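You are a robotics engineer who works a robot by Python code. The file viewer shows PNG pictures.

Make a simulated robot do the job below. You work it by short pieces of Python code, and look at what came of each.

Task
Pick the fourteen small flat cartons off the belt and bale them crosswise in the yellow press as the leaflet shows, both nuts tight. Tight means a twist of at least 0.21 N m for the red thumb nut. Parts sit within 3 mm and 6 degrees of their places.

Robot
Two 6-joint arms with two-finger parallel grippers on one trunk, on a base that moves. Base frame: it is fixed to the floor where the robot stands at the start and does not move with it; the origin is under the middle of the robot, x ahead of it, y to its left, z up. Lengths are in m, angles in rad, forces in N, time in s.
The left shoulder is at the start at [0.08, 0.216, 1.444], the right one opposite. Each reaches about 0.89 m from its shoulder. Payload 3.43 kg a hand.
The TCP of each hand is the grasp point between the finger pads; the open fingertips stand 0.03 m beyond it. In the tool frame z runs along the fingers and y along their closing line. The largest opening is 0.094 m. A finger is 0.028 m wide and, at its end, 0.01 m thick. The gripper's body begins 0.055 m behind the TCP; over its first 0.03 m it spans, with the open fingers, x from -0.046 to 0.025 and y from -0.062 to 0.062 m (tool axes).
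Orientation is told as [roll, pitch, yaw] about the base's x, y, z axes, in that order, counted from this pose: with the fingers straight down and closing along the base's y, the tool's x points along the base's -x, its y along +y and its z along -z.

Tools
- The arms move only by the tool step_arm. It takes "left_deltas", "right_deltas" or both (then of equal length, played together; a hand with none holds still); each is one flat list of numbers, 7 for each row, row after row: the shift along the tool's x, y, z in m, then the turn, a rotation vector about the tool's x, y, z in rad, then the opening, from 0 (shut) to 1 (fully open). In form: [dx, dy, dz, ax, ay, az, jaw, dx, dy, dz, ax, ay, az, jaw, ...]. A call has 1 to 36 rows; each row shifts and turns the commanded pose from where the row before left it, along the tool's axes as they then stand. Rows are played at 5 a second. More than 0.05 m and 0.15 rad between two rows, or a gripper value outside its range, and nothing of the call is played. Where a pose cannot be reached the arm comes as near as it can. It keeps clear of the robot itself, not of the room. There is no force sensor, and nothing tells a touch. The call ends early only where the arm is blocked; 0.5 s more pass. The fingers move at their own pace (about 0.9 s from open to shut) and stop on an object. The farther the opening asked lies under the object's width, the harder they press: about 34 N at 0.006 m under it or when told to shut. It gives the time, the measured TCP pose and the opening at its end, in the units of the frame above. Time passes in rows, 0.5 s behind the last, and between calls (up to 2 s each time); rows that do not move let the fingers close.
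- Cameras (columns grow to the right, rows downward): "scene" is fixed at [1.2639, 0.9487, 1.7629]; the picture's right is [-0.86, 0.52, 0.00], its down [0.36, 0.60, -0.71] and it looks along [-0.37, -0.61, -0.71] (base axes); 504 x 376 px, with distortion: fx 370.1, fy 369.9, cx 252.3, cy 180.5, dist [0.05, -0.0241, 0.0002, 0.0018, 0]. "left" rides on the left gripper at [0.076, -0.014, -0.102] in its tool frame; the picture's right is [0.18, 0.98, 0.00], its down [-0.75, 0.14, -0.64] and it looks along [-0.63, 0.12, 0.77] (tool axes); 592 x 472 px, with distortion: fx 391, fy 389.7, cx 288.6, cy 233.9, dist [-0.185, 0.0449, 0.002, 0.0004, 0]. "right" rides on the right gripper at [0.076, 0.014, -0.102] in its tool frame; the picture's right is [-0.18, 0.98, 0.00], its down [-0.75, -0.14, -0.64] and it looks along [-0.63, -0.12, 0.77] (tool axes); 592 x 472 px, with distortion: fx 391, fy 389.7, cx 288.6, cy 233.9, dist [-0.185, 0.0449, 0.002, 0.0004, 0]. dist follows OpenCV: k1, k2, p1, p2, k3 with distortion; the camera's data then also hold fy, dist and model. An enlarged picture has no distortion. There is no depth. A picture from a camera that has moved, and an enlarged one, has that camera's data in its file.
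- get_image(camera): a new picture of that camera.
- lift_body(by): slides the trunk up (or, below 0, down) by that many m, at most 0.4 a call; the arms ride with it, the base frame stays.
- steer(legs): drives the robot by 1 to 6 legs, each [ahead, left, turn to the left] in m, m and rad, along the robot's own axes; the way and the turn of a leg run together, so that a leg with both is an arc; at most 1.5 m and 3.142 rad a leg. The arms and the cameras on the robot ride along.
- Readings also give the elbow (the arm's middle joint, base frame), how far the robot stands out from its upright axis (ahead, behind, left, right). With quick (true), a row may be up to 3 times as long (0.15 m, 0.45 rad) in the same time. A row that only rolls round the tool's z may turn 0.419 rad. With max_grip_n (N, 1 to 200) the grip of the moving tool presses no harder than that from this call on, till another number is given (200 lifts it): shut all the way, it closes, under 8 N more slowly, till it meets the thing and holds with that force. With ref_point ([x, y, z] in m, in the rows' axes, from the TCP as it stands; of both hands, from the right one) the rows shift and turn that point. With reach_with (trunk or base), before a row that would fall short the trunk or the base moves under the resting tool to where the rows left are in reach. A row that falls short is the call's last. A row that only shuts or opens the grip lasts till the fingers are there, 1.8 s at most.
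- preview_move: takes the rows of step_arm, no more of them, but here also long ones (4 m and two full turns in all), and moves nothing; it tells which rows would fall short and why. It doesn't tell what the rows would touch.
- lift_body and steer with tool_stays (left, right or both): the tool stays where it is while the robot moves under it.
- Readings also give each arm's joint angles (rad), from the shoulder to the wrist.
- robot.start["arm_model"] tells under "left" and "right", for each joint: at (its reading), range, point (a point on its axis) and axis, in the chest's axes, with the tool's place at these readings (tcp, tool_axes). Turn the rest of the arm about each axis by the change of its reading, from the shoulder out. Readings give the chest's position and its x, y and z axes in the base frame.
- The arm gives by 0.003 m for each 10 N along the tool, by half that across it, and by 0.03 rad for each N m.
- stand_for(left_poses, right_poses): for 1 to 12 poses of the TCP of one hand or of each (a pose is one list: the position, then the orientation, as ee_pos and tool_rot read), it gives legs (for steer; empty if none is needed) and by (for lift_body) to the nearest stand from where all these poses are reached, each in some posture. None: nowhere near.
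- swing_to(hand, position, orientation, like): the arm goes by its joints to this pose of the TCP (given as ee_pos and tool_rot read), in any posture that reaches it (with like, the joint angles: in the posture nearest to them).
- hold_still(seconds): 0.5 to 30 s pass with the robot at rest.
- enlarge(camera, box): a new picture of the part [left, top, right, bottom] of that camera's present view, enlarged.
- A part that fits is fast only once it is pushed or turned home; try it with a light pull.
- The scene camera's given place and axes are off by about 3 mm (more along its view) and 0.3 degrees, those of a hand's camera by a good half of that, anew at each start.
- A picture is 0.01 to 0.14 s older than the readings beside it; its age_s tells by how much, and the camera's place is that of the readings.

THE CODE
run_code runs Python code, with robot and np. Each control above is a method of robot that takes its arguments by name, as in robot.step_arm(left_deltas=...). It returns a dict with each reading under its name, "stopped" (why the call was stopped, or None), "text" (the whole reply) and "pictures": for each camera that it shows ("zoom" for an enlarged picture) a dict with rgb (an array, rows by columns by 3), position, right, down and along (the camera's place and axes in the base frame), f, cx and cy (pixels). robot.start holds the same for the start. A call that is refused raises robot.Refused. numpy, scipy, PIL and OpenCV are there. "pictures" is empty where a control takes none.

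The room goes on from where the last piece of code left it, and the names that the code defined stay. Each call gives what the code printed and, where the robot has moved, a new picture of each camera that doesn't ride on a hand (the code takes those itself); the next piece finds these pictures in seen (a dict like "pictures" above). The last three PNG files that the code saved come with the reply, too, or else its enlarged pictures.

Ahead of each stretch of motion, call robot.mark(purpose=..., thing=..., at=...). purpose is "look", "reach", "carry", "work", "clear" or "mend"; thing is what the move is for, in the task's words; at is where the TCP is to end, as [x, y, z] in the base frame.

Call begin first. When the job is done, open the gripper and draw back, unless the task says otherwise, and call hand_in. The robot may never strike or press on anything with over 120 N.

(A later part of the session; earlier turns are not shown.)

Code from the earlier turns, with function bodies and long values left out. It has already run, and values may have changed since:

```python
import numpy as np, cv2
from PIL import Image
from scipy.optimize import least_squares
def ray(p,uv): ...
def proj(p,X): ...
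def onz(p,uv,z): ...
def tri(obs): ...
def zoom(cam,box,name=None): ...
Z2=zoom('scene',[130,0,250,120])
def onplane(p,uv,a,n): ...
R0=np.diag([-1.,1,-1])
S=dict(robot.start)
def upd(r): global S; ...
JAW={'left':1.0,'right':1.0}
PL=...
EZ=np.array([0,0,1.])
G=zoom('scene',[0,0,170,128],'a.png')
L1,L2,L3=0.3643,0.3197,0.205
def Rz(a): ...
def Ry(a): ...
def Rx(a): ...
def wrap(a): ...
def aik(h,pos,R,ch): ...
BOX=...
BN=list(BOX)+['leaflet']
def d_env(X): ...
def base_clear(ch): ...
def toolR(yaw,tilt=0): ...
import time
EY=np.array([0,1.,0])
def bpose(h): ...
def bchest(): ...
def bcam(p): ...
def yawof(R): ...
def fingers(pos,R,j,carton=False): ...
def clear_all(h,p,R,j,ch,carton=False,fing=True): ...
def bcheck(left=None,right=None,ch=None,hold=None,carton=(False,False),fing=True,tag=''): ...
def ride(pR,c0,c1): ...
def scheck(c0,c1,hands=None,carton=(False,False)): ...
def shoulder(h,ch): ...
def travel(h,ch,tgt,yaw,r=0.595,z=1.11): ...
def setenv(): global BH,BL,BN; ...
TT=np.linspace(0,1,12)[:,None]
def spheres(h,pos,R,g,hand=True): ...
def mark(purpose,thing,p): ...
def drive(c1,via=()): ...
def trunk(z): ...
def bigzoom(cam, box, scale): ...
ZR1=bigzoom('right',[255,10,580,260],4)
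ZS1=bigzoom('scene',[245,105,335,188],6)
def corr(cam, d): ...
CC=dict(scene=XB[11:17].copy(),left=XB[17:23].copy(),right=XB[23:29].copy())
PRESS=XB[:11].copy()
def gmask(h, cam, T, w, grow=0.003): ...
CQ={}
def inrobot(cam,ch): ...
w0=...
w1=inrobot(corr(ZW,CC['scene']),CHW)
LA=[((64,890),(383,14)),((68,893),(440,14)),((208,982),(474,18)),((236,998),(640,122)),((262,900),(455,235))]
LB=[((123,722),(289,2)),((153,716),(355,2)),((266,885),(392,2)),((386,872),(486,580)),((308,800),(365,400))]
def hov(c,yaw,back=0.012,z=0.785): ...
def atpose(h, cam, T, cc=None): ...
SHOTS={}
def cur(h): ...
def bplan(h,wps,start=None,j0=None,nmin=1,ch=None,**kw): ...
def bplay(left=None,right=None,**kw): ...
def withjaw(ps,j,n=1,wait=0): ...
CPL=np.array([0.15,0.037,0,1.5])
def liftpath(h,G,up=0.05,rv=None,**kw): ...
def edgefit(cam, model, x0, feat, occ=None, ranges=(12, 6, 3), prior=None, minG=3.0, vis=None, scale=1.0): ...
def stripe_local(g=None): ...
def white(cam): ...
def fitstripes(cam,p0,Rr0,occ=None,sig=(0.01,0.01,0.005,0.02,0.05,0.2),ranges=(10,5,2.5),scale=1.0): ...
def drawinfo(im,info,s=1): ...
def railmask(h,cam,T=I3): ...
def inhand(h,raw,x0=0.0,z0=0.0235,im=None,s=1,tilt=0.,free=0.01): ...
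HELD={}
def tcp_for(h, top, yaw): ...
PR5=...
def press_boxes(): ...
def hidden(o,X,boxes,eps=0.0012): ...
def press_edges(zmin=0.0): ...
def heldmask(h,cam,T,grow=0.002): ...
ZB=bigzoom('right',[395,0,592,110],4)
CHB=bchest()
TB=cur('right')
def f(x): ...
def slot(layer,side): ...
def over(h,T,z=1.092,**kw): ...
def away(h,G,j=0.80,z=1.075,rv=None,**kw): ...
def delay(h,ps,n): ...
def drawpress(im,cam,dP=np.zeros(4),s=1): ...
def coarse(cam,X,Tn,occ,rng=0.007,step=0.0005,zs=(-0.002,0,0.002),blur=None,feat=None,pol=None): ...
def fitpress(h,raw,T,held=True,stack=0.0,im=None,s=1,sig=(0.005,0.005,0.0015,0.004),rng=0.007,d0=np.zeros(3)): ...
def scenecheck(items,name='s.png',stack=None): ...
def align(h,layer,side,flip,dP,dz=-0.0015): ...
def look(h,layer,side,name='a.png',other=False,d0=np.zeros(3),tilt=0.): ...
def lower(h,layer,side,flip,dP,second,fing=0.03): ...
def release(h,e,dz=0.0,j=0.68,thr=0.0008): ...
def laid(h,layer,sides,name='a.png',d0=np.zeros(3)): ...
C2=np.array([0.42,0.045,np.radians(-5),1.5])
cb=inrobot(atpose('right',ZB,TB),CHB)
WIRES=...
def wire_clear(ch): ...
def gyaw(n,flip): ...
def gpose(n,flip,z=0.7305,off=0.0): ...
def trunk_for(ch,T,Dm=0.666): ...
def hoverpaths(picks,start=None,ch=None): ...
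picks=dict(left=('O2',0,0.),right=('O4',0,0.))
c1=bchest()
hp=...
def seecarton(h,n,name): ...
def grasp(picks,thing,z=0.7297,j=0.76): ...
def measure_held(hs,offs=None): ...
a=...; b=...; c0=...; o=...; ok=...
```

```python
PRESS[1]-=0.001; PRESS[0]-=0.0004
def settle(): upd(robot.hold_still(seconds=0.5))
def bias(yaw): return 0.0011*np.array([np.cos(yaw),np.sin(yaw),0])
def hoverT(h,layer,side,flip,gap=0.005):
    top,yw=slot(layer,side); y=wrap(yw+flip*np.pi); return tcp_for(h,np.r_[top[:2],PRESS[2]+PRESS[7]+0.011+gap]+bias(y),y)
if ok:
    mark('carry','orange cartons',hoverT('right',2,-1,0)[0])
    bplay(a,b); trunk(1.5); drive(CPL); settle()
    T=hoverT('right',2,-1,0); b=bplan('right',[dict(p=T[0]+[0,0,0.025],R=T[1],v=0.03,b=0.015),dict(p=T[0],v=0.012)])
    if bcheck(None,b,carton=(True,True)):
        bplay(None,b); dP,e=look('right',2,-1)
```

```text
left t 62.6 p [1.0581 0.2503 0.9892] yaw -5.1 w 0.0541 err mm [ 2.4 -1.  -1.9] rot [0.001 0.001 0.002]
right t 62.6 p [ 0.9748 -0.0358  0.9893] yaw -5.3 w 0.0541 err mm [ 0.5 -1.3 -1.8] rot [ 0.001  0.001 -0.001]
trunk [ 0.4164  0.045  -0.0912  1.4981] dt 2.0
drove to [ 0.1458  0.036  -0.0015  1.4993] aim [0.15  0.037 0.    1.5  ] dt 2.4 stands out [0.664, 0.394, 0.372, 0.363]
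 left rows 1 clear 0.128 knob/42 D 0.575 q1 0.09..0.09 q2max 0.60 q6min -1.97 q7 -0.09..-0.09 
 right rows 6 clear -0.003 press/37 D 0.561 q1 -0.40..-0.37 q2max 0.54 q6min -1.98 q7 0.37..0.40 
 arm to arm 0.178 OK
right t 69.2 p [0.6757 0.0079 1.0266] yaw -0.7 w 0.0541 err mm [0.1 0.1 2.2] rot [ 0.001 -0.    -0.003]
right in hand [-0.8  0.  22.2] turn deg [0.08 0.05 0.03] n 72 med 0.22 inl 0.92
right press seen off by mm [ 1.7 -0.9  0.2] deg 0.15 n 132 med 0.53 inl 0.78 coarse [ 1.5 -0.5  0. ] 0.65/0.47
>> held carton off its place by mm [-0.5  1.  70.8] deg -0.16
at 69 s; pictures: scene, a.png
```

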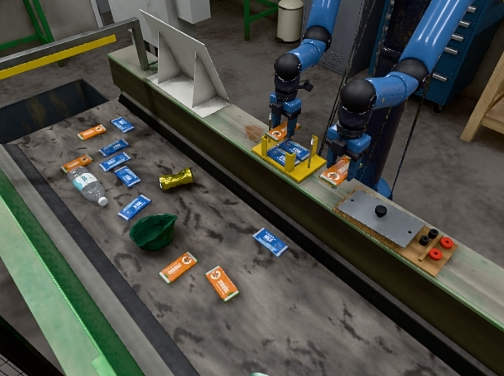

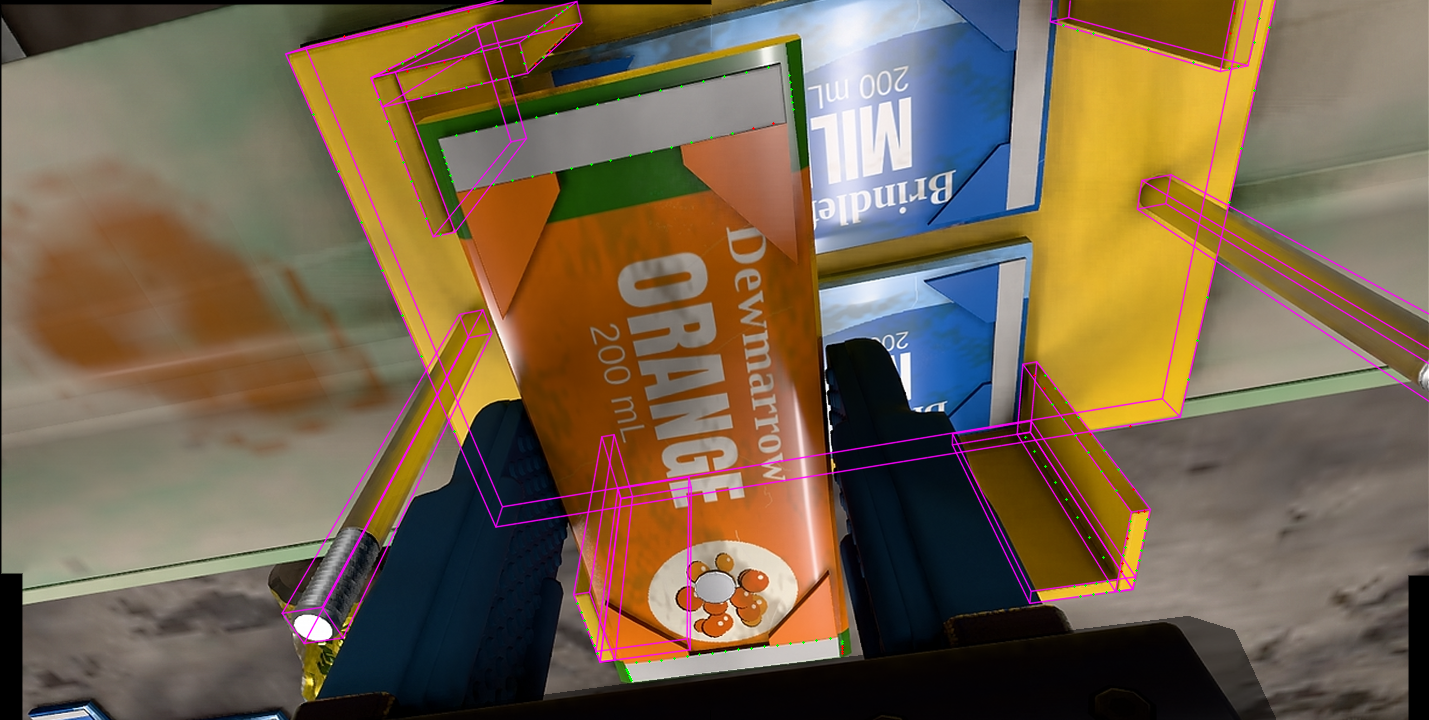

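```python
b=lower('right',2,-1,0,dP,False); bplay(None,b)
dP,e=look('right',2,-1,d0=dP[:3])
```

```text
right t 70.9 p [0.6766 0.0064 0.9558] yaw -0.6 w 0.0541 err mm [ 0.4 -0.5 -0.7] rot [-0.001  0.001  0.001]
right in hand [-0.8  0.1 22.3] turn deg [ 0.07 -0.01  0.05] n 72 med 0.24 inl 0.86
right press seen off by mm [ 1.3 -1.5 -1.9] deg 0.51 n 89 med 0.31 inl 0.74 coarse [-0.5  0.5  0. ] 0.50/0.39
>> held carton off its place by mm [0.9 0.1 2.1] deg -0.10
at 71 s; pictures: scene, a.png
```

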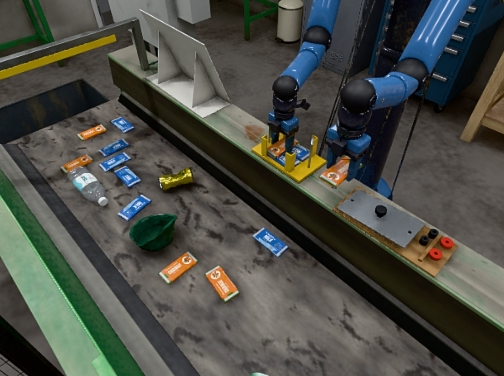

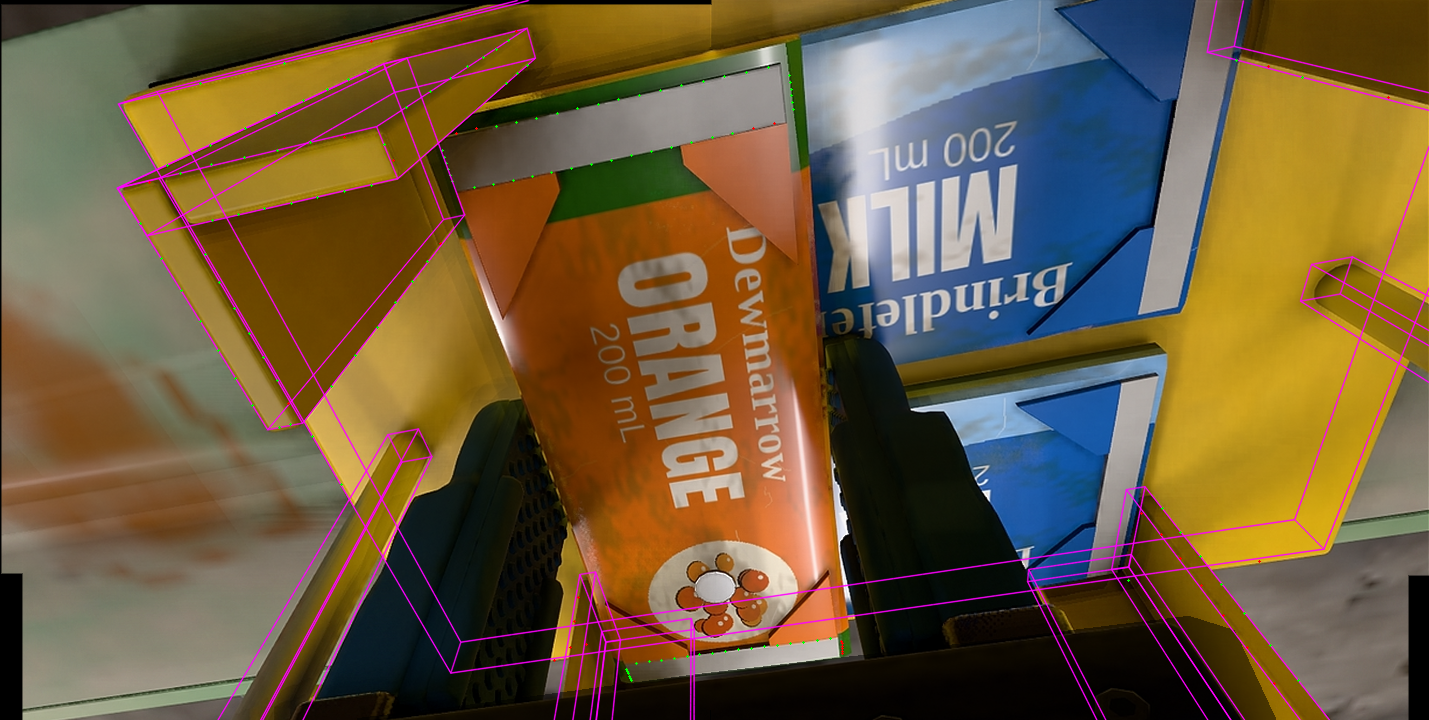

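```python
cPL=corr(bcam(PL),CC['right']); cZ2=corr(bcam(Z2),CC['scene'])
for nm,a_,b_ in(('top near',(298,137),(428,261)),('top far',(96,31),(231,279)),('bottom near',(379,322),(335,3))): print(nm,tri([(cZ2,a_),(cPL,b_)]))
print('gusset feet',onz(cZ2,[(260,337),(152,261),(293,367),(113,243)],0.901))
for f_,t_ in(((260,337),(270,162)),((152,261),(153,96))):
    B_=onz(cZ2,f_,0.901); print('gusset top',onplane(cZ2,t_,B_,EY))
b_=onz(cZ2,(110,218),0.898); print('bar post',onz(cZ2,[(99,215),(108,221),(123,216)],0.898),[onplane(corr(bcam(G),CC['scene']),x,b_,EY).round(3) for x in [(388,62),(392,82),(0,215),(342,120),(0,236)]])
```

```text
top near (array([ 0.7038, -0.3511,  1.1853]), [array([-0.1, -0.6]), array([ 0.2, -0.5])])
top far (array([ 0.7017, -0.7634,  1.1855]), [array([-0. , -0.2]), array([ 0. , -0.1])])
bottom near (array([ 0.6035, -0.3505,  0.9031]), [array([0.3, 0.4]), array([-0.2,  0.5])])
gusset feet [[ 0.7338 -0.434   0.901 ]
 [ 0.729  -0.688   0.901 ]
 [ 0.7441 -0.353   0.901 ]
 [ 0.7415 -0.7681  0.901 ]]
gusset top [ 0.6871 -0.434   1.1213]
gusset top [ 0.6806 -0.688   1.119 ]
bar post [[ 0.7099 -0.8572  0.898 ]
 [ 0.71   -0.8325  0.898 ]
 [ 0.686  -0.8299  0.898 ]] [array([ 0.711, -0.838,  1.121]), array([ 0.712, -0.838,  1.093]), array([ 1.253, -0.838,  1.09 ]), array([ 0.8  , -0.838,  1.064]), array([ 1.264, -0.838,  1.066])]
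at 71 s; pictures: none, as the robot has not moved
```

```python
def d_prism(X,poly,v0,v1):
    Pp=X[:,[0,2]]; dm=np.full(len(X),9.); ins=np.ones(len(X),bool)
    for i in range(len(poly)):
        a_,b_=poly[i],poly[(i+1)%len(poly)]; e=b_-a_; t=np.clip((Pp-a_)@e/(e@e),0,1); dm=np.minimum(dm,np.linalg.norm(Pp-a_-t[:,None]*e,axis=1)); ins&=(e[0]*(Pp-a_)[:,1]-e[1]*(Pp-a_)[:,0])>=0
    dm[ins]=0; return np.hypot(dm,np.maximum(np.maximum(v0-X[:,1],X[:,1]-v1),0))
LP1=np.array([(0.600,0.9),(0.607,0.9),(0.706,1.186),(0.70,1.188)]); LP2=np.array([(0.6,0.9),(0.736,0.9),(0.688,1.122)])
def d_leaf(X): return np.minimum(d_prism(X,LP1,-0.766,-0.349),d_prism(X,LP2,-0.692,-0.431))
BOX.update(bar=([0.68,-0.875,1.06],[1.6,-0.833,1.128]),barpost=([0.68,-0.865,0.9],[0.715,-0.83,1.125]),ledge=([0.595,-1.11,0.5],[0.755,2,0.90]),ctrl=([0.44,-1.15,0.9],[0.63,-0.77,1.3])); setenv()
from scipy.optimize import minimize, differential_evolution
def gp(n,flip,tilt=0.,off=0.,roll=0.):
    y=gyaw(n,flip); R=Rz(y)@Ry(-tilt)@Rx(roll)@R0
    return np.r_[CQ[n][:2]-off*np.array([np.cos(y),np.sin(y)]),0.7+0.014*abs(np.sin(tilt))]-0.03*R[:,2],R
def armclear(h,p,R,ch):
    q,g=aik(h,p,R,ch); X,r=spheres(h,p,R,g,hand=False); X=np.vstack([X,g['S']+[[0,0,0.06],[0,0,0.12]]]); r=np.r_[r,0.065,0.065]
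    d=d_env(X)-r[:,None]; i=np.unravel_index(d.argmin(),d.shape); return d.min(),BN[i[1]],int(i[0]),q,g
def standscore(ch,T,Dm=0.672,wmin=0.008):
    m=[(wire_clear(ch)-wmin)*4+0.03,base_clear(ch)*2+0.03]
    for h,(p,R) in T.items():
        for dz in(0,0.05):
            d,nm,i,q,g=armclear(h,p+[0,0,dz],R,ch); m+=[d,(Dm-g['D'])*10+0.03,(1.8-abs(q[0]))*0.3+0.03]
    return min(m)
def optstand(picks,tilt=(0,0),off=(0,0.02),hd=(-1.7,1.3),seed=0,wmin=0.008,Dm=0.672,pr=True):
    hs=list(picks)
    def T_(x): return {h:gp(*picks[h],x[4+2*i],x[5+2*i]) for i,h in enumerate(hs)}
    bd=[(0.3,0.6),(-0.45,0.5),hd,(0.98,1.5)]+[(tilt[0],tilt[1]+1e-6),(off[0],off[1]+1e-6)]*len(hs)
    s=differential_evolution(lambda x:-standscore(x[:4],T_(x),wmin=wmin,Dm=Dm),bd,seed=seed,maxiter=45,popsize=10,tol=1e-3,polish=False)
    x=s.x; print(picks,'score %.3f'%-s.fun,'stand',x[:2].round(3),'hd %.0f z %.3f'%(np.degrees(x[2]),x[3]),'tilt/off',x[4:].round(3),'wire %.3f base %.3f'%(wire_clear(x[:4]),base_clear(x[:4])),[(h,round(c[0],3),c[1],c[2],round(c[4]['D'],3)) for h in hs for c in[armclear(h,*T_(x)[h],x[:4])]]); return x
t0=time.time()
for n,f in(('O6',1),('B8',1),('O5',1),('B7',0)):
    for h,hd in(('left',(-1.7,-0.3)),('right',(0,1.3))):
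        optstand({h:(n,f)},hd=hd)
print(time.time()-t0)
```

```text
{'left': ('O6', 1)} score 0.000 stand [ 0.462 -0.221] hd -84 z 1.083 tilt/off [0.    0.019] wire 0.001 base 0.057 [('left', np.float64(0.0), 'leaflet', 6, np.float64(0.674))]
{'right': ('O6', 1)} score -0.025 stand [ 0.445 -0.336] hd 50 z 1.307 tilt/off [0.    0.007] wire -0.005 base -0.026 [('right', np.float64(-0.016), 'leaflet', 6, np.float64(0.677))]
{'left': ('B8', 1)} score 0.004 stand [ 0.462 -0.139] hd -84 z 1.177 tilt/off [0.    0.018] wire 0.002 base 0.130 [('left', np.float64(0.005), 'leaflet', 6, np.float64(0.674))]
{'right': ('B8', 1)} score -0.035 stand [ 0.306 -0.449] hd 3 z 1.279 tilt/off [0.    0.018] wire 0.162 base 0.021 [('right', np.float64(-0.035), 'leaflet', 14, np.float64(0.62))]
{'left': ('O5', 1)} score 0.040 stand [ 0.453 -0.184] hd -84 z 1.047 tilt/off [0.    0.018] wire 0.011 base 0.094 [('left', np.float64(0.041), 'leaflet', 0, np.float64(0.67))]
{'right': ('O5', 1)} score 0.023 stand [ 0.428 -0.218] hd 61 z 1.025 tilt/off [0.    0.019] wire 0.007 base 0.078 [('right', np.float64(0.024), 'ledge', 6, np.float64(0.672))]
{'left': ('B7', 0)} score 0.053 stand [ 0.449 -0.097] hd -84 z 1.168 tilt/off [0.    0.003] wire 0.014 base 0.173 [('left', np.float64(0.053), 'leaflet', 6, np.float64(0.668))]
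{'right': ('B7', 0)} score 0.039 stand [ 0.433 -0.063] hd 46 z 1.144 tilt/off [0.    0.006] wire 0.011 base 0.211 [('right', np.float64(0.039), 'leaflet', 7, np.float64(0.67))]
42.88654899597168
at 71 s; pictures: none, as the robot has not moved
```

```python
def base_clear(ch):
    m=9
    if len(ch)<3: ch=(*ch,0)
    for leg,rl in(((0.69,-0.60),0.045),((0.70,0.79),0.045),((0.5,-0.84),0.06)):
        d=np.array(leg)-ch[:2]; a_=np.degrees(np.arctan2(d[1],d[0])-ch[2]); k=abs((a_+60)%120-60)
        m=min(m,np.linalg.norm(d)-rl-np.interp(k,[0,15,35,60],[0.27,0.285,0.345,0.35]))
    return m
def opt1(h,n,f,hd,tilt=(-0.8,0.8),roll=0.12,offm=0.025,Dm=0.676,wmin=0.004,seed=0):
    bd=[(0.25,0.6),(-0.6,0.3),hd,(0.98,1.5),tilt,(-offm,offm),(-roll,roll+1e-6)]
    s=differential_evolution(lambda x:-standscore(x[:4],{h:gp(n,f,*x[4:])},wmin=wmin,Dm=Dm),bd,seed=seed,maxiter=60,popsize=8,tol=1e-3,polish=False); x=s.x
    c=armclear(h,*gp(n,f,*x[4:]),x[:4]); print(h,n,'score %.3f'%-s.fun,'stand',x[:2].round(3),'hd %.0f z %.3f'%(np.degrees(x[2]),x[3]),'tilt/off/roll',x[4:].round(3),'wire %.3f base %.3f'%(wire_clear(x[:4]),base_clear(x[:4])),round(c[0],3),c[1],c[2],round(c[4]['D'],3),c[3].round(2)); return x
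t0=time.time()
opt1('left','O6',1,(-1.9,-0.3)); opt1('right','O6',1,(0,1.7)); opt1('left','B8',1,(-1.9,-0.3),roll=0); opt1('right','B8',1,(0,1.7),roll=0)
print(time.time()-t0)
```

```text
left O6 score 0.012 stand [ 0.461 -0.191] hd -82 z 1.055 tilt/off/roll [ 0.076 -0.    -0.113] wire -0.000 base 0.120 0.012 leaflet 7 0.678 [ 0.37  1.16  0.    0.49 -0.01 -1.52  1.03]
right O6 score -0.034 stand [ 0.357 -0.491] hd 1 z 1.261 tilt/off/roll [ 0.572  0.025 -0.086] wire 0.108 base -0.031 -0.034 leaflet 14 0.576 [ 0.29  0.27  0.    1.36  0.06 -1.06 -0.23]
left B8 score 0.037 stand [ 0.452 -0.085] hd -80 z 1.270 tilt/off/roll [0.798 0.007 0.   ] wire 0.006 base 0.237 0.037 leaflet 9 0.675 [ 0.24  0.69  0.    0.54  0.56 -0.55 -0.78]
right B8 score -0.033 stand [ 0.309 -0.513] hd 6 z 1.270 tilt/off/roll [0.203 0.013 0.   ] wire 0.163 base -0.030 -0.033 leaflet 14 0.589 [ 0.17  0.36  0.    1.29 -0.2  -1.64  1.49]
25.49241542816162
at 71 s; pictures: none, as the robot has not moved
```

```python
x3=optstand(dict(left=('B2',1),right=('B4',0)),hd=(0,1.0),off=(0,0.012),wmin=0.015)
x4=optstand(dict(left=('O1',0),right=('O3',1)),hd=(-0.6,0.8),off=(0,0.012),wmin=0.015)
x5=optstand(dict(left=('B2',1),right=('B5',0)),hd=(0,1.0),off=(0,0.012),wmin=0.015)
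x6=optstand(dict(left=('B4',0),right=('B5',0)),hd=(-1.5,1.0),off=(0,0.012),wmin=0.015)
```

```text
{'left': ('B2', 1), 'right': ('B4', 0)} score 0.028 stand [0.431 0.076] hd 44 z 1.305 tilt/off [0.    0.01  0.    0.012] wire 0.015 base 0.401 [('left', np.float64(0.028), 'pbase', 20, np.float64(0.661)), ('right', np.float64(0.102), 'rod1', 8, np.float64(0.672))]
{'left': ('O1', 0), 'right': ('O3', 1)} score 0.041 stand [0.459 0.027] hd 11 z 1.216 tilt/off [0.    0.012 0.    0.003] wire 0.018 base 0.277 [('left', np.float64(0.044), 'rod2', 9, np.float64(0.671)), ('right', np.float64(0.047), 'rod1', 7, np.float64(0.67))]
{'left': ('B2', 1), 'right': ('B5', 0)} score 0.014 stand [ 0.457 -0.001] hd 27 z 1.342 tilt/off [0.    0.012 0.    0.011] wire 0.012 base 0.285 [('left', np.float64(0.014), 'pbase', 20, np.float64(0.604)), ('right', np.float64(0.058), 'leaflet', 8, np.float64(0.673))]
{'left': ('B4', 0), 'right': ('B5', 0)} score -0.054 stand [ 0.426 -0.345] hd -6 z 1.078 tilt/off [0.    0.007 0.    0.009] wire 0.029 base -0.024 [('left', np.float64(-0.035), 'ledge', 10, np.float64(0.636)), ('right', np.float64(-0.054), 'leaflet', 7, np.float64(0.604))]
at 71 s; pictures: none, as the robot has not moved
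```

```python
Zl=bigzoom('left',[0,0,592,300],2)
cl=inrobot(atpose('left',Zl,(np.array([0.7041,0.0362,1.0262]),toolR(np.radians(-90.2)))),np.array([0.1514,0.038,-0.0016]))
print('anchor',onz(cl,(259,133),0.29),tri([(cl,(259,133)),(w0,(31.5,979))]))
n2=np.cross(*ray(cl,((235,143),(2,190)))); n2/=np.linalg.norm(n2)
for i in(0,1):
    for w_,LL in((w0,LA),(w1,LB)):
        n0=np.cross(*ray(w_,LL[i])); n0/=np.linalg.norm(n0)
        print(i,[np.linalg.solve([n0,n2,EZ],[n0@w_['position'],n2@cl['position'],z]).round(3).tolist() for z in(0.28,0.45,0.85,1.4)])
```

```text
anchor [ 0.1585 -0.1556  0.29  ] (array([ 0.1545, -0.1592,  0.2787]), [array([1.2, 0.8]), array([ 1.1, -0.2])])
0 [[0.149, -0.165, 0.28], [0.128, -0.153, 0.45], [0.079, -0.125, 0.85], [0.011, -0.086, 1.4]]
0 [[0.153, -0.163, 0.28], [0.133, -0.151, 0.45], [0.085, -0.123, 0.85], [0.019, -0.084, 1.4]]
1 [[0.147, -0.165, 0.28], [0.104, -0.162, 0.45], [0.001, -0.153, 0.85], [-0.141, -0.142, 1.4]]
1 [[0.154, -0.163, 0.28], [0.109, -0.16, 0.45], [0.002, -0.153, 0.85], [-0.145, -0.144, 1.4]]
at 71 s; pictures: 411_zoom.png, 412_zoom.png, 413_zoom.png
```

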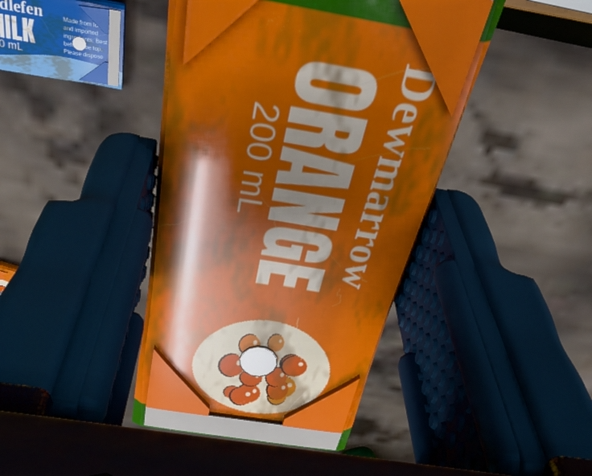

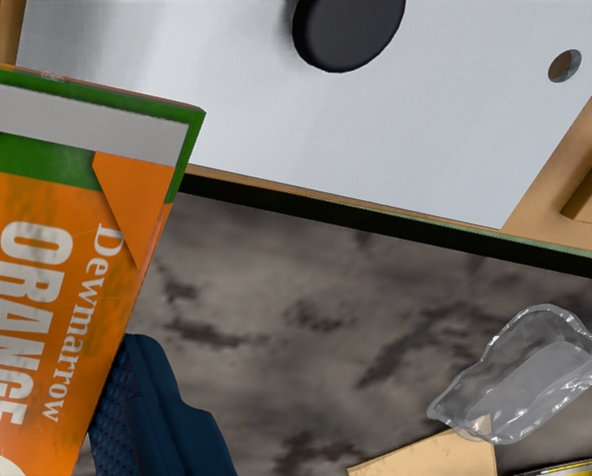

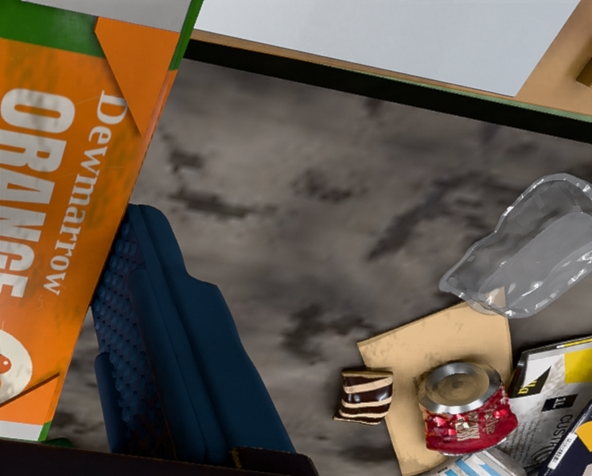

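```python
WIRES[2]=((0.152,-0.163,0.28),(0.015,-0.085,1.4)); WIRES[3]=((0.152,-0.163,0.28),(-0.143,-0.143,1.4))
def changehands(h1,e,G,h2,T2,lag=8,j=0.68,z=1.085,rv2=None):
    p,R=cur(h1); r_=release(h1,e if e is not None else np.zeros(3),thr=0.0012,j=j); pd=r_[-1][0]
    b=r_+bplan(h1,[dict(p=pd+[0,0,0.018],v=0.012,b=0),dict(p=[*pd[:2],z],R=toolR(yawof(R)),v=0.04,b=0.02),dict(p=G[0],R=G[1],j=0.8)],start=(pd,R),j0=j)
    ps={h1:b}
    if h2: ps[h2]=delay(h2,over(h2,T2),max(0,len(b)-lag))
    return ps
C3=np.array([0.455,-0.04,np.radians(12),1.5]); c0=bchest()
GR=ride(travel('right',C3,(1.12,-0.27),gyaw('B4',0),r=0.56),C3,c0); print(GR[0],'wires',wire_clear(C3))
T=hoverT('left',2,1,0)
ps=changehands('right',e,GR,'left',T,lag=6)
if bcheck(ps['left'],ps['right'],carton=(True,False)):
    mark('carry','orange carton',T[0]); bplay(ps['left'],ps['right']); dP,e=look('left',2,1,other=True)
```

```text
[ 0.7692 -0.3308  1.1086] wires 0.02303822798791311
 left rows 21 clear -0.002 press/37 D 0.575 q1 -0.39..0.09 q2max 0.60 q6min -1.98 q7 -0.09..0.39 
 right rows 16 clear -0.014 press/34 D 0.590 q1 -0.39..0.28 q2max 0.66 q6min -1.98 q7 -0.27..0.40 
 arm to arm 0.189 OK
left t 76.2 p [0.6763 0.0671 1.0267] yaw -0.4 w 0.0541 err mm [ 0.6 -0.3  1.4] rot [ 0.004 -0.001  0.002]
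right t 76.2 p [ 0.7676 -0.3279  1.1087] yaw -0.2 w 0.074 err mm [-1.7  2.9  0.1] rot [-0.003  0.001  0.002]
left in hand [-1.4  0.6 24. ] turn deg [ 0.04 -1.55 -0.04] n 67 med 0.21 inl 0.76
left press seen off by mm [0.8 0.  0.5] deg 0.07 n 134 med 0.71 inl 0.60 coarse [ 1. -0.  0.] 0.67/0.49
layer 2 side -1 off by mm [-0.  -1.4 -0.8] deg -0.32 n 29 med 0.15 inl 1.00
>> held carton off its place by mm [ 1.1 -0.4 68.9] deg 0.05
at 76 s; pictures: scene, a.png
```

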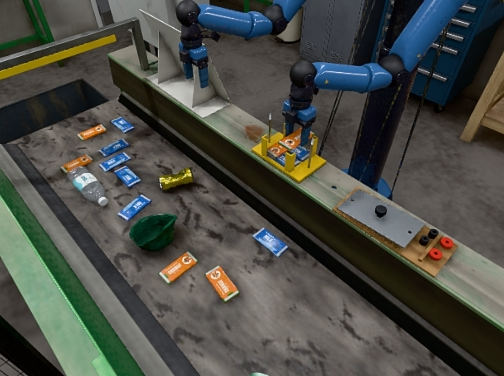

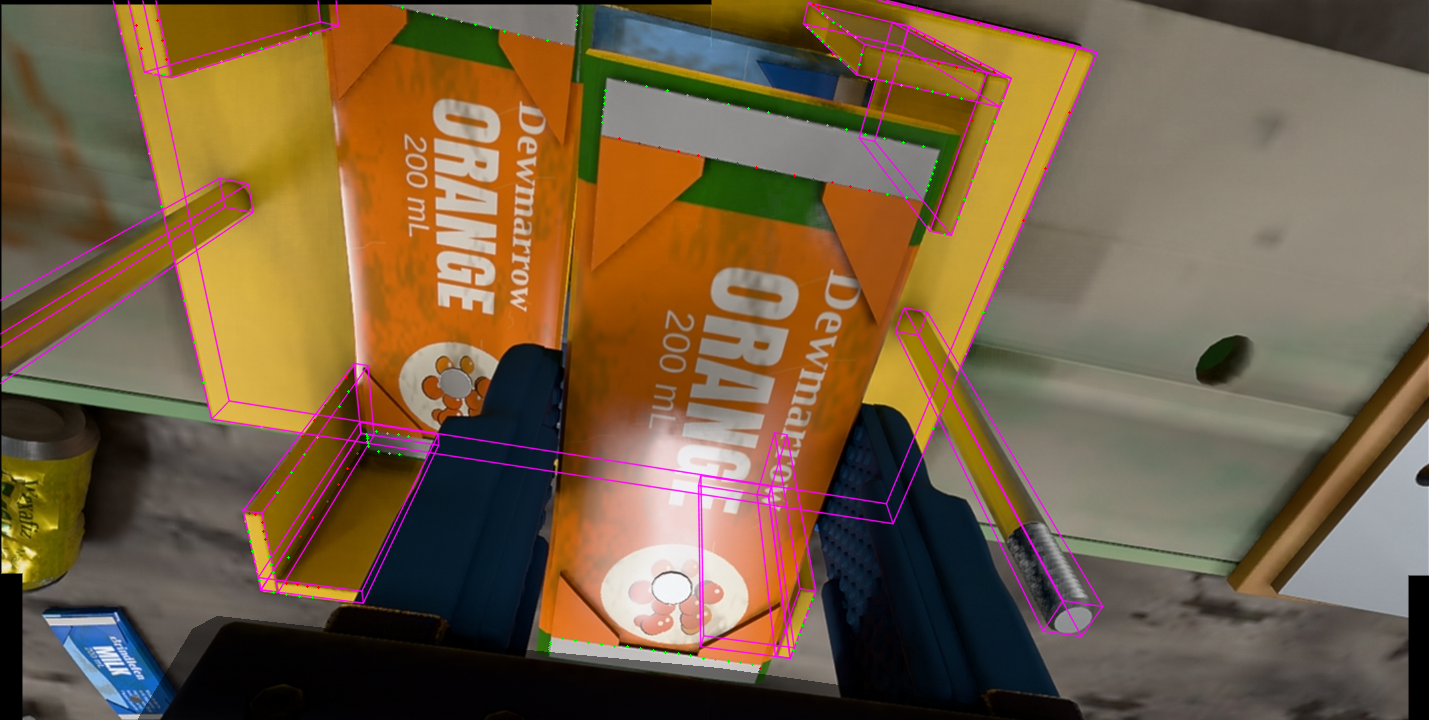

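```python
c=clear_all('right',*cur('right'),0.8,bchest()); print('right clear %.3f'%c[0],c[1],c[2])
Z=bigzoom('left',[0,0,592,300],3); T=cur('left'); cam=atpose('left',Z,T); occ=gmask('left',cam,T,0.055,0.0003)|railmask('left',cam)|heldmask('left',cam,T,0.001)
P0=PRESS.copy(); Ps,Ts=press_edges(); Bx=press_boxes()+[(np.array([-0.06,-0.06,0]),np.array([0.06,0.06,0.011])),(np.array([-0.06,-0.058,0]),np.array([0.06,-0.002,0.022]))]
v_=~hidden(Rz(PRESS[3]).T@(cam['position']-PRESS[:3]),Ps,Bx)
def model(x):
    global PRESS
    PRESS=P0.copy(); PRESS[4:9]+=x[4:9]; a_,t_=press_edges(); PRESS=P0.copy(); R=Rz(P0[3]+x[3]); return P0[:3]+x[:3]+a_[v_]@R.T,t_[v_]@R.T,None
x,info=edgefit(cam,model,np.r_[dP,np.zeros(5)],Z['rgb'].astype(np.float32),occ,(6,4,2),prior=lambda y:y/np.array([.005,.005,.0007,.004,.001,.001,.001,.001,.001]),scale=2,minG=2)
print((x*1000).round(2),info['med'],info['inl'],P0[4:9]+x[4:9])
im=Z['rgb'].copy(); drawinfo(im,info); Image.fromarray(im[:,:1750]).save('a.png')
zoom('scene',[130,0,250,120],'b.png')
```

```text
right clear 0.028 leaflet 28
[ 2.15 -0.15 -0.11  2.22  1.59  0.12  0.84 -1.12 -0.22] 0.248966130885238 0.7560975609756098 [0.0711 0.1115 0.0671 0.0737 0.0238]
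at 76 s; pictures: a.png, b.png
```

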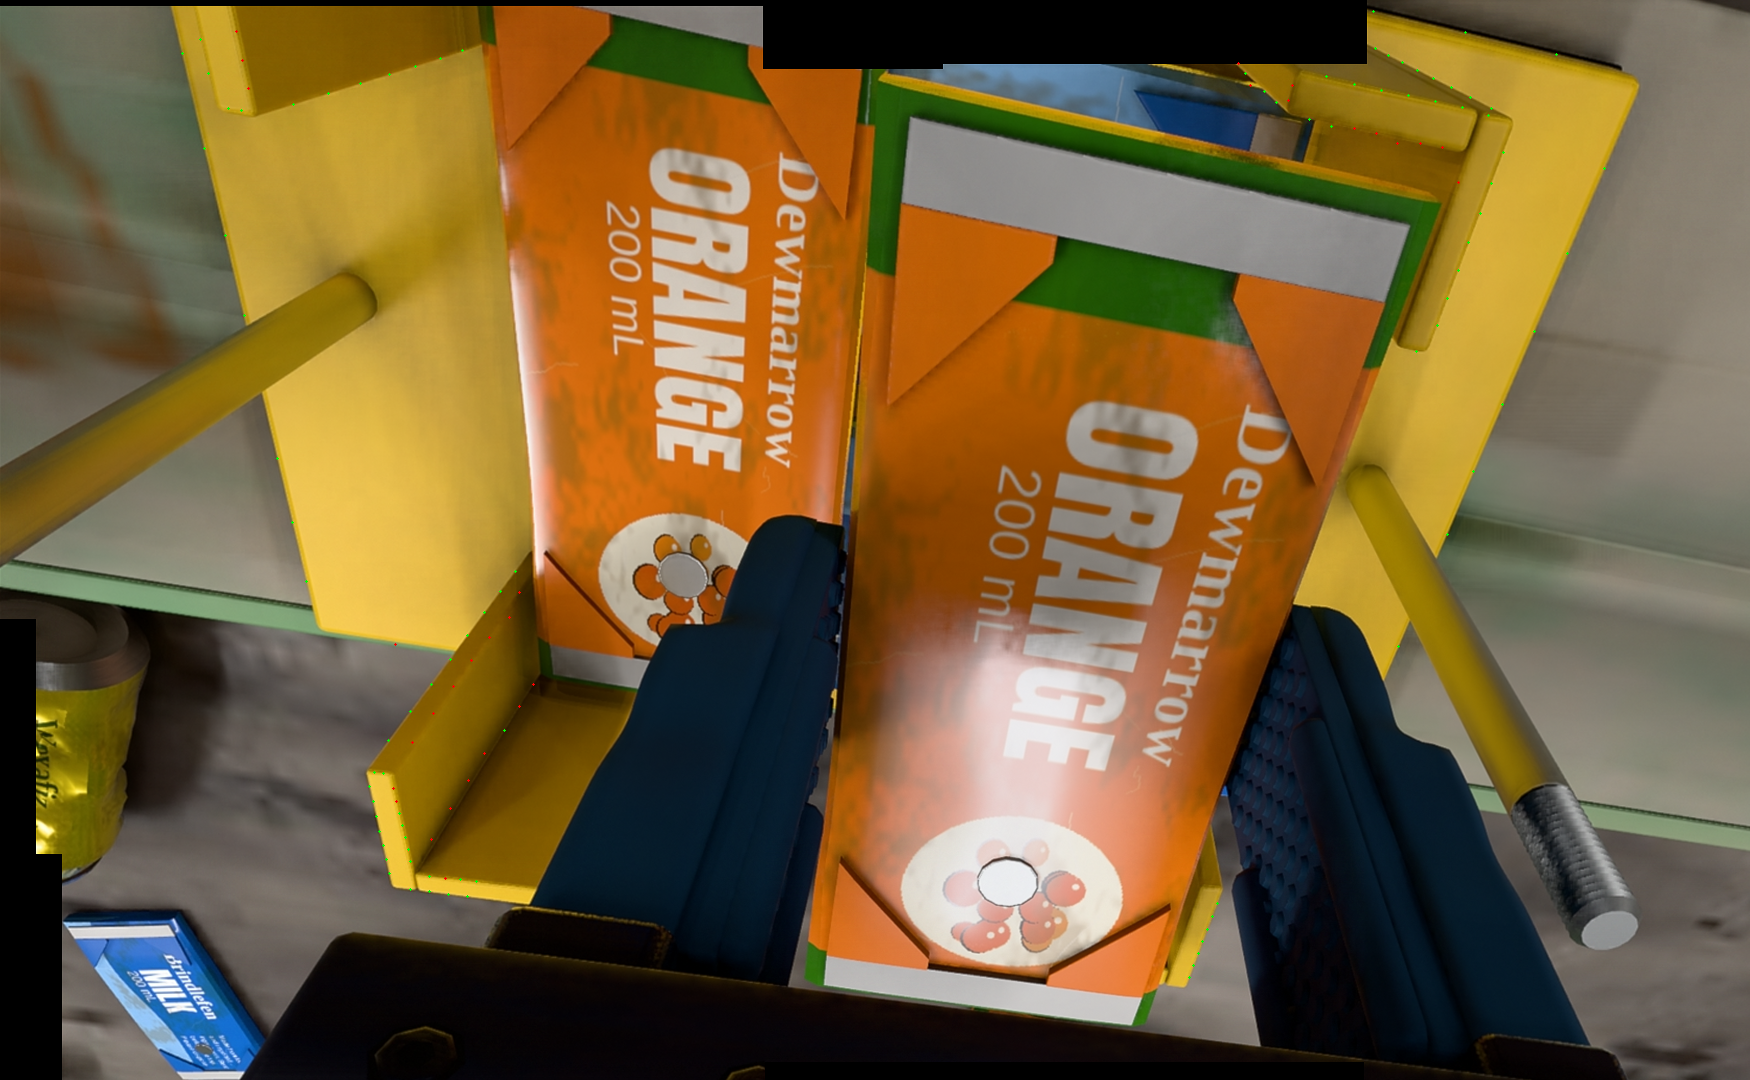

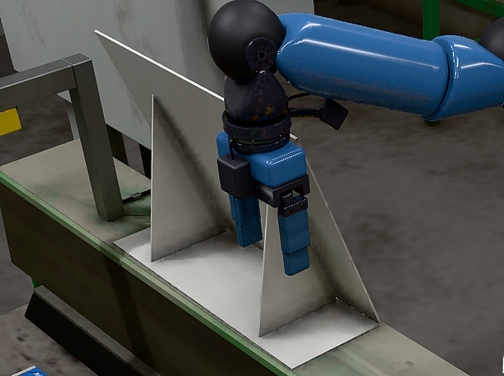

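```python
VIEWS=[]
cR1=atpose('right',ZR1,SHOTS['R1'][2]); VIEWS.append((cR1,gmask('right',cR1,SHOTS['R1'][2],0.0755,0.001)|railmask('right',cR1),[],3))
cS1=corr(ZS1,CC['scene']); VIEWS.append((cS1,(ZS1['rgb'].sum(2)==0).astype(np.uint8),[],1))
VIEWS.append((cam,occ,Bx[-2:],2))
c5=atpose('right',PR5,TB); VIEWS.append((c5,gmask('right',c5,TB,0.055,0.0005)|railmask('right',c5)|cv2.dilate(heldmask('right',c5,TB,0.002),np.ones((5,5),np.uint8)),[],1))
def edges_for(dm):
    global PRESS
    PRESS=P0.copy(); PRESS[4:9]=dm; a_,t_=press_edges(); PRESS=P0.copy(); return a_,t_
dm=np.array([0.0702,0.1116,0.0668,0.0743,0.024]); poses=[np.array([0.001,-0.001,0,0.004]),np.array([0.001,-0.001,0,0.004]),x[:4].copy(),np.array([0.0005,0.001,0,0.004])]
for it in range(3):
    data=[]; a_,t_=edges_for(dm)
    for k,(cm,oc,ex,sc) in enumerate(VIEWS):
        v_=~hidden(Rz(P0[3]).T@(cm['position']-P0[:3]),Ps,press_boxes()+ex)
        def model(y): R=Rz(P0[3]+y[3]); return P0[:3]+y[:3]+a_[v_]@R.T,t_[v_]@R.T,None
        poses[k],info=edgefit(cm,model,poses[k],cm['rgb'].astype(np.float32),oc,(3,2),prior=lambda y:y/np.array([.005,.005,.0005,.004]),scale=sc,minG=2)
        data.append((np.where(v_)[0][info['ok']],info['tgt'],info['no']))
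    def f(y):
        a2,_=edges_for(y[:5]); r=[]
        for k,(cm,oc,ex,sc) in enumerate(VIEWS):
            q=y[5+4*k:9+4*k]; i_,tg_,no=data[k]; r+=list(((proj(cm,P0[:3]+q[:3]+a2[i_]@Rz(P0[3]+q[3]).T)-tg_)*no).sum(1)/sc)+list(q/np.array([.005,.005,.0005,.004]))
        return np.array(r)
    s=least_squares(f,np.r_[dm,np.concatenate(poses)],loss='cauchy',f_scale=0.5,x_scale=0.001); dm=s.x[:5]; poses=list(s.x[5:].reshape(-1,4))
    print(dm,np.median(abs(s.fun)).round(2),(np.array(poses)*1000).round(1).tolist())
```

```text
[0.0698 0.1115 0.0664 0.0753 0.0236] 0.26 [[1.3, -0.6, -0.9, 4.5], [1.4, -0.8, -0.0, 5.6], [1.3, -0.1, -0.1, 2.0], [0.7, 1.4, -0.5, 2.6]]
[0.0697 0.1116 0.0664 0.0754 0.0236] 0.26 [[1.3, -0.6, -1.0, 4.4], [1.6, -0.7, -0.0, 5.5], [1.3, -0.1, -0.2, 2.0], [0.7, 1.4, -0.6, 2.5]]
[0.0697 0.1116 0.0664 0.0754 0.0236] 0.26 [[1.3, -0.6, -1.0, 4.4], [1.6, -0.7, -0.0, 5.5], [1.3, -0.1, -0.2, 2.0], [0.7, 1.4, -0.6, 2.5]]
at 76 s; pictures: none, as the robot has not moved
```

```python
PRESS=P0.copy(); PRESS[4:9]=dm; PRESS[3]+=0.003; PRESS[0]+=0.0005; dP[0]-=0.0004; dP[3]-=0.002
def bcheck(left=None,right=None,ch=None,hold=None,carton=(False,False),fing=True,tag='',minc=0.012):
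    ch=bchest() if ch is None else ch; PS=dict(left=left,right=right); N=max(len(x) for x in PS.values() if x is not None)
    for h in PS:
        if PS[h] is None: PS[h]=[(*((hold or {}).get(h) or bpose(h)),JAW[h])]
    res={h:[] for h in PS}; hh=9; ip=BN.index('press'); ok=True
    for i in range(N):
        o={}
        for k,h in enumerate(PS):
            p,R,j=PS[h][min(i,len(PS[h])-1)]; q,g=aik(h,p,R,ch); X,r=spheres(h,p,R,g)
            if fing: X2,r2=fingers(p,R,j,carton[k]); X=np.vstack([X,X2]); r=np.r_[r,r2]
            d=d_env(X)-r[:,None]
            if max(abs(p[:2]-PRESS[:2]))<0.036: d[25:,[ip,BN.index('pbase')]]=1
            m=np.unravel_index(d.argmin(),d.shape); o[h]=(d.min(),BN[m[1]],int(m[0]),q,g,X,r); res[h].append(o[h])
        hh=min(hh,(np.linalg.norm(o['left'][5][:,None]-o['right'][5][None],axis=2)-o['left'][6][:,None]-o['right'][6][None]).min())
    for h in PS:
        Q=np.array([x[3] for x in res[h]]); m=min(res[h],key=lambda x:x[0]); D=max(x[4]['D'] for x in res[h]); jump=np.abs(np.diff(Q[:,[4,6]],axis=0)).max() if N>1 else 0
        print(tag,h,'rows',len(PS[h]),'clear %.3f %s/%d'%m[:3],'D %.3f'%D,'q1 %.2f..%.2f'%(Q[:,0].min(),Q[:,0].max()),'q2max %.2f q6min %.2f'%(Q[:,1].max(),Q[:,5].min()),'q7 %.2f..%.2f'%(Q[:,6].min(),Q[:,6].max()),'JUMP' if jump>1 else '')
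        ok&=D<0.68 and Q[:,5].min()>-2.015 and np.abs(Q[:,6]).max()<2.98 and jump<1 and np.abs(Q[:,0]).max()<1.85 and m[0]>(0.003 if m[1][:3]=='rod' else minc)
    ok&=hh>0.02
    print(tag,'arm to arm %.3f'%hh,'OK' if ok else 'NOT OK'); return ok
a=lower('left',2,1,0,dP,True)
if bcheck(a,None,carton=(True,False)):
    bplay(a); dP,e=look('left',2,1,d0=dP[:3],other=True)
```

```text
left rows 6 clear -0.003 rod2/27 D 0.583 q1 -0.40..-0.40 q2max 0.37 q6min -1.86 q7 0.39..0.39 
 right rows 1 clear 0.027 leaflet/28 D 0.588 q1 0.27..0.27 q2max 0.65 q6min -1.94 q7 -0.27..-0.27 
 arm to arm 0.263 NOT OK
at 76 s; pictures: none, as the robot has not moved
```

```python
def spheres(h,pos,R,g,hand=True):
    sy=-0.015 if h=='left' else 0.015
    X=[g['S'][None],g['S']+TT*(g['E']-g['S']),g['E']+TT*(g['W']-g['E'])]; r=[0.07]+[0.054]*12+[0.043]*12
    if hand:
        H=np.array([[0,0,-0.165],[0,0,-0.13],[-0.03,0,-0.075],[0.084,sy,-0.110],[0.055,sy,-0.125]]+[[x,y,z] for x in(-0.009,0.009) for y in(-0.029,0,0.029) for z in(-0.07,-0.092)]); X.append(pos+H@R.T); r+=[0.042,0.038,0.022,0.018,0.012]+[0.018]*12
    return np.vstack(X),np.array(r)
if bcheck(a,None,carton=(True,False)):
    bplay(a); dP,e=look('left',2,1,d0=dP[:3],other=True)
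```

```text
left rows 6 clear 0.009 rod2/34 D 0.583 q1 -0.40..-0.40 q2max 0.37 q6min -1.86 q7 0.39..0.39 
 right rows 1 clear 0.032 leaflet/28 D 0.588 q1 0.27..0.27 q2max 0.65 q6min -1.94 q7 -0.27..-0.27 
 arm to arm 0.264 OK
left t 77.9 p [0.6755 0.0673 0.9663] yaw -0.5 w 0.0541 err mm [ 0.3 -0.3  1.2] rot [-0.009 -0.003 -0.002]
left in hand [-1.4  0.6 24.1] turn deg [ 0.03 -1.63 -0.04] n 67 med 0.38 inl 0.75
left press seen off by mm [ 0.5 -0.1 -0.4] deg -0.09 n 88 med 0.36 inl 0.75 coarse [-0.  -0.5  0. ] 0.63/0.39
layer 2 side -1 off by mm [-0.6 -1.4  0.5] deg -0.32 n 45 med 0.27 inl 0.93
>> held carton off its place by mm [ 0.4 -0.3  9.2] deg -0.20
at 78 s; pictures: scene, a.png
```

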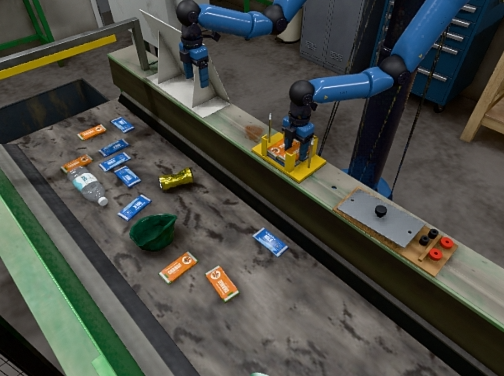

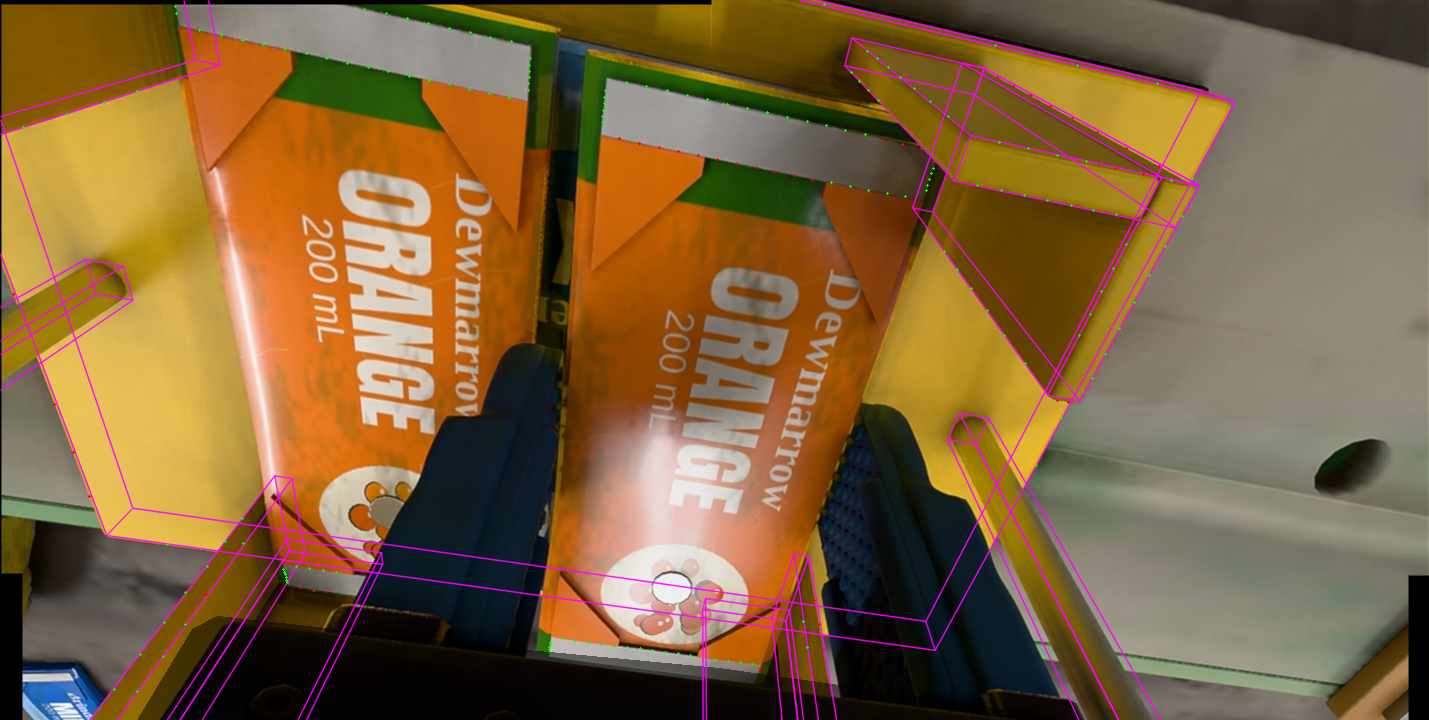

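```python
FT=0.0327
def lower(h,layer,side,flip,dP,second):
    pn,Rn=align(h,layer,side,flip,dP); top,yw=slot(layer,side); p,R=cur(h)
    z=top[2]+((0.0008+FT) if second else (0.0010-(Rn@HELD[h][0])[2]))
    w=[dict(p=[*pn[:2],p[2]-0.003],R=R if abs(wrap(yawof(Rn)-yawof(R)))<0.008 else Rn,v=0.004,b=0.001)]
    if p[2]-z>0.024: w+=[dict(p=[*pn[:2],p[2]-0.010],v=0.006,b=0),dict(p=[*pn[:2],z+0.006],v=0.02,b=0)]
    w+=[dict(p=[*pn[:2],z],v=0.006)]
    return bplan(h,w)
bplay(release('left',np.zeros(3),dz=0.002))
laid('left',2,(-1,1),d0=dP[:3])
```

```text
left t 79.0 p [0.6759 0.0671 0.9666] yaw -0.5 w 0.0643 err mm [ 0.4 -0.1 -1.7] rot [ 0.002  0.002 -0.001]
left press seen off by mm [ 0.4 -0.1  0. ] deg 0.00 n 101 med 0.38 inl 0.73 coarse [-0. -0.  0.] 0.60/0.39
layer 2 side -1 off by mm [-0.2 -1.3  0.6] deg 0.01 n 38 med 0.28 inl 0.92
layer 2 side 1 off by mm [ 0.5 -0.4 -0.8] deg -0.31 n 88 med 0.33 inl 0.83
at 79 s; pictures: scene, a.png
```

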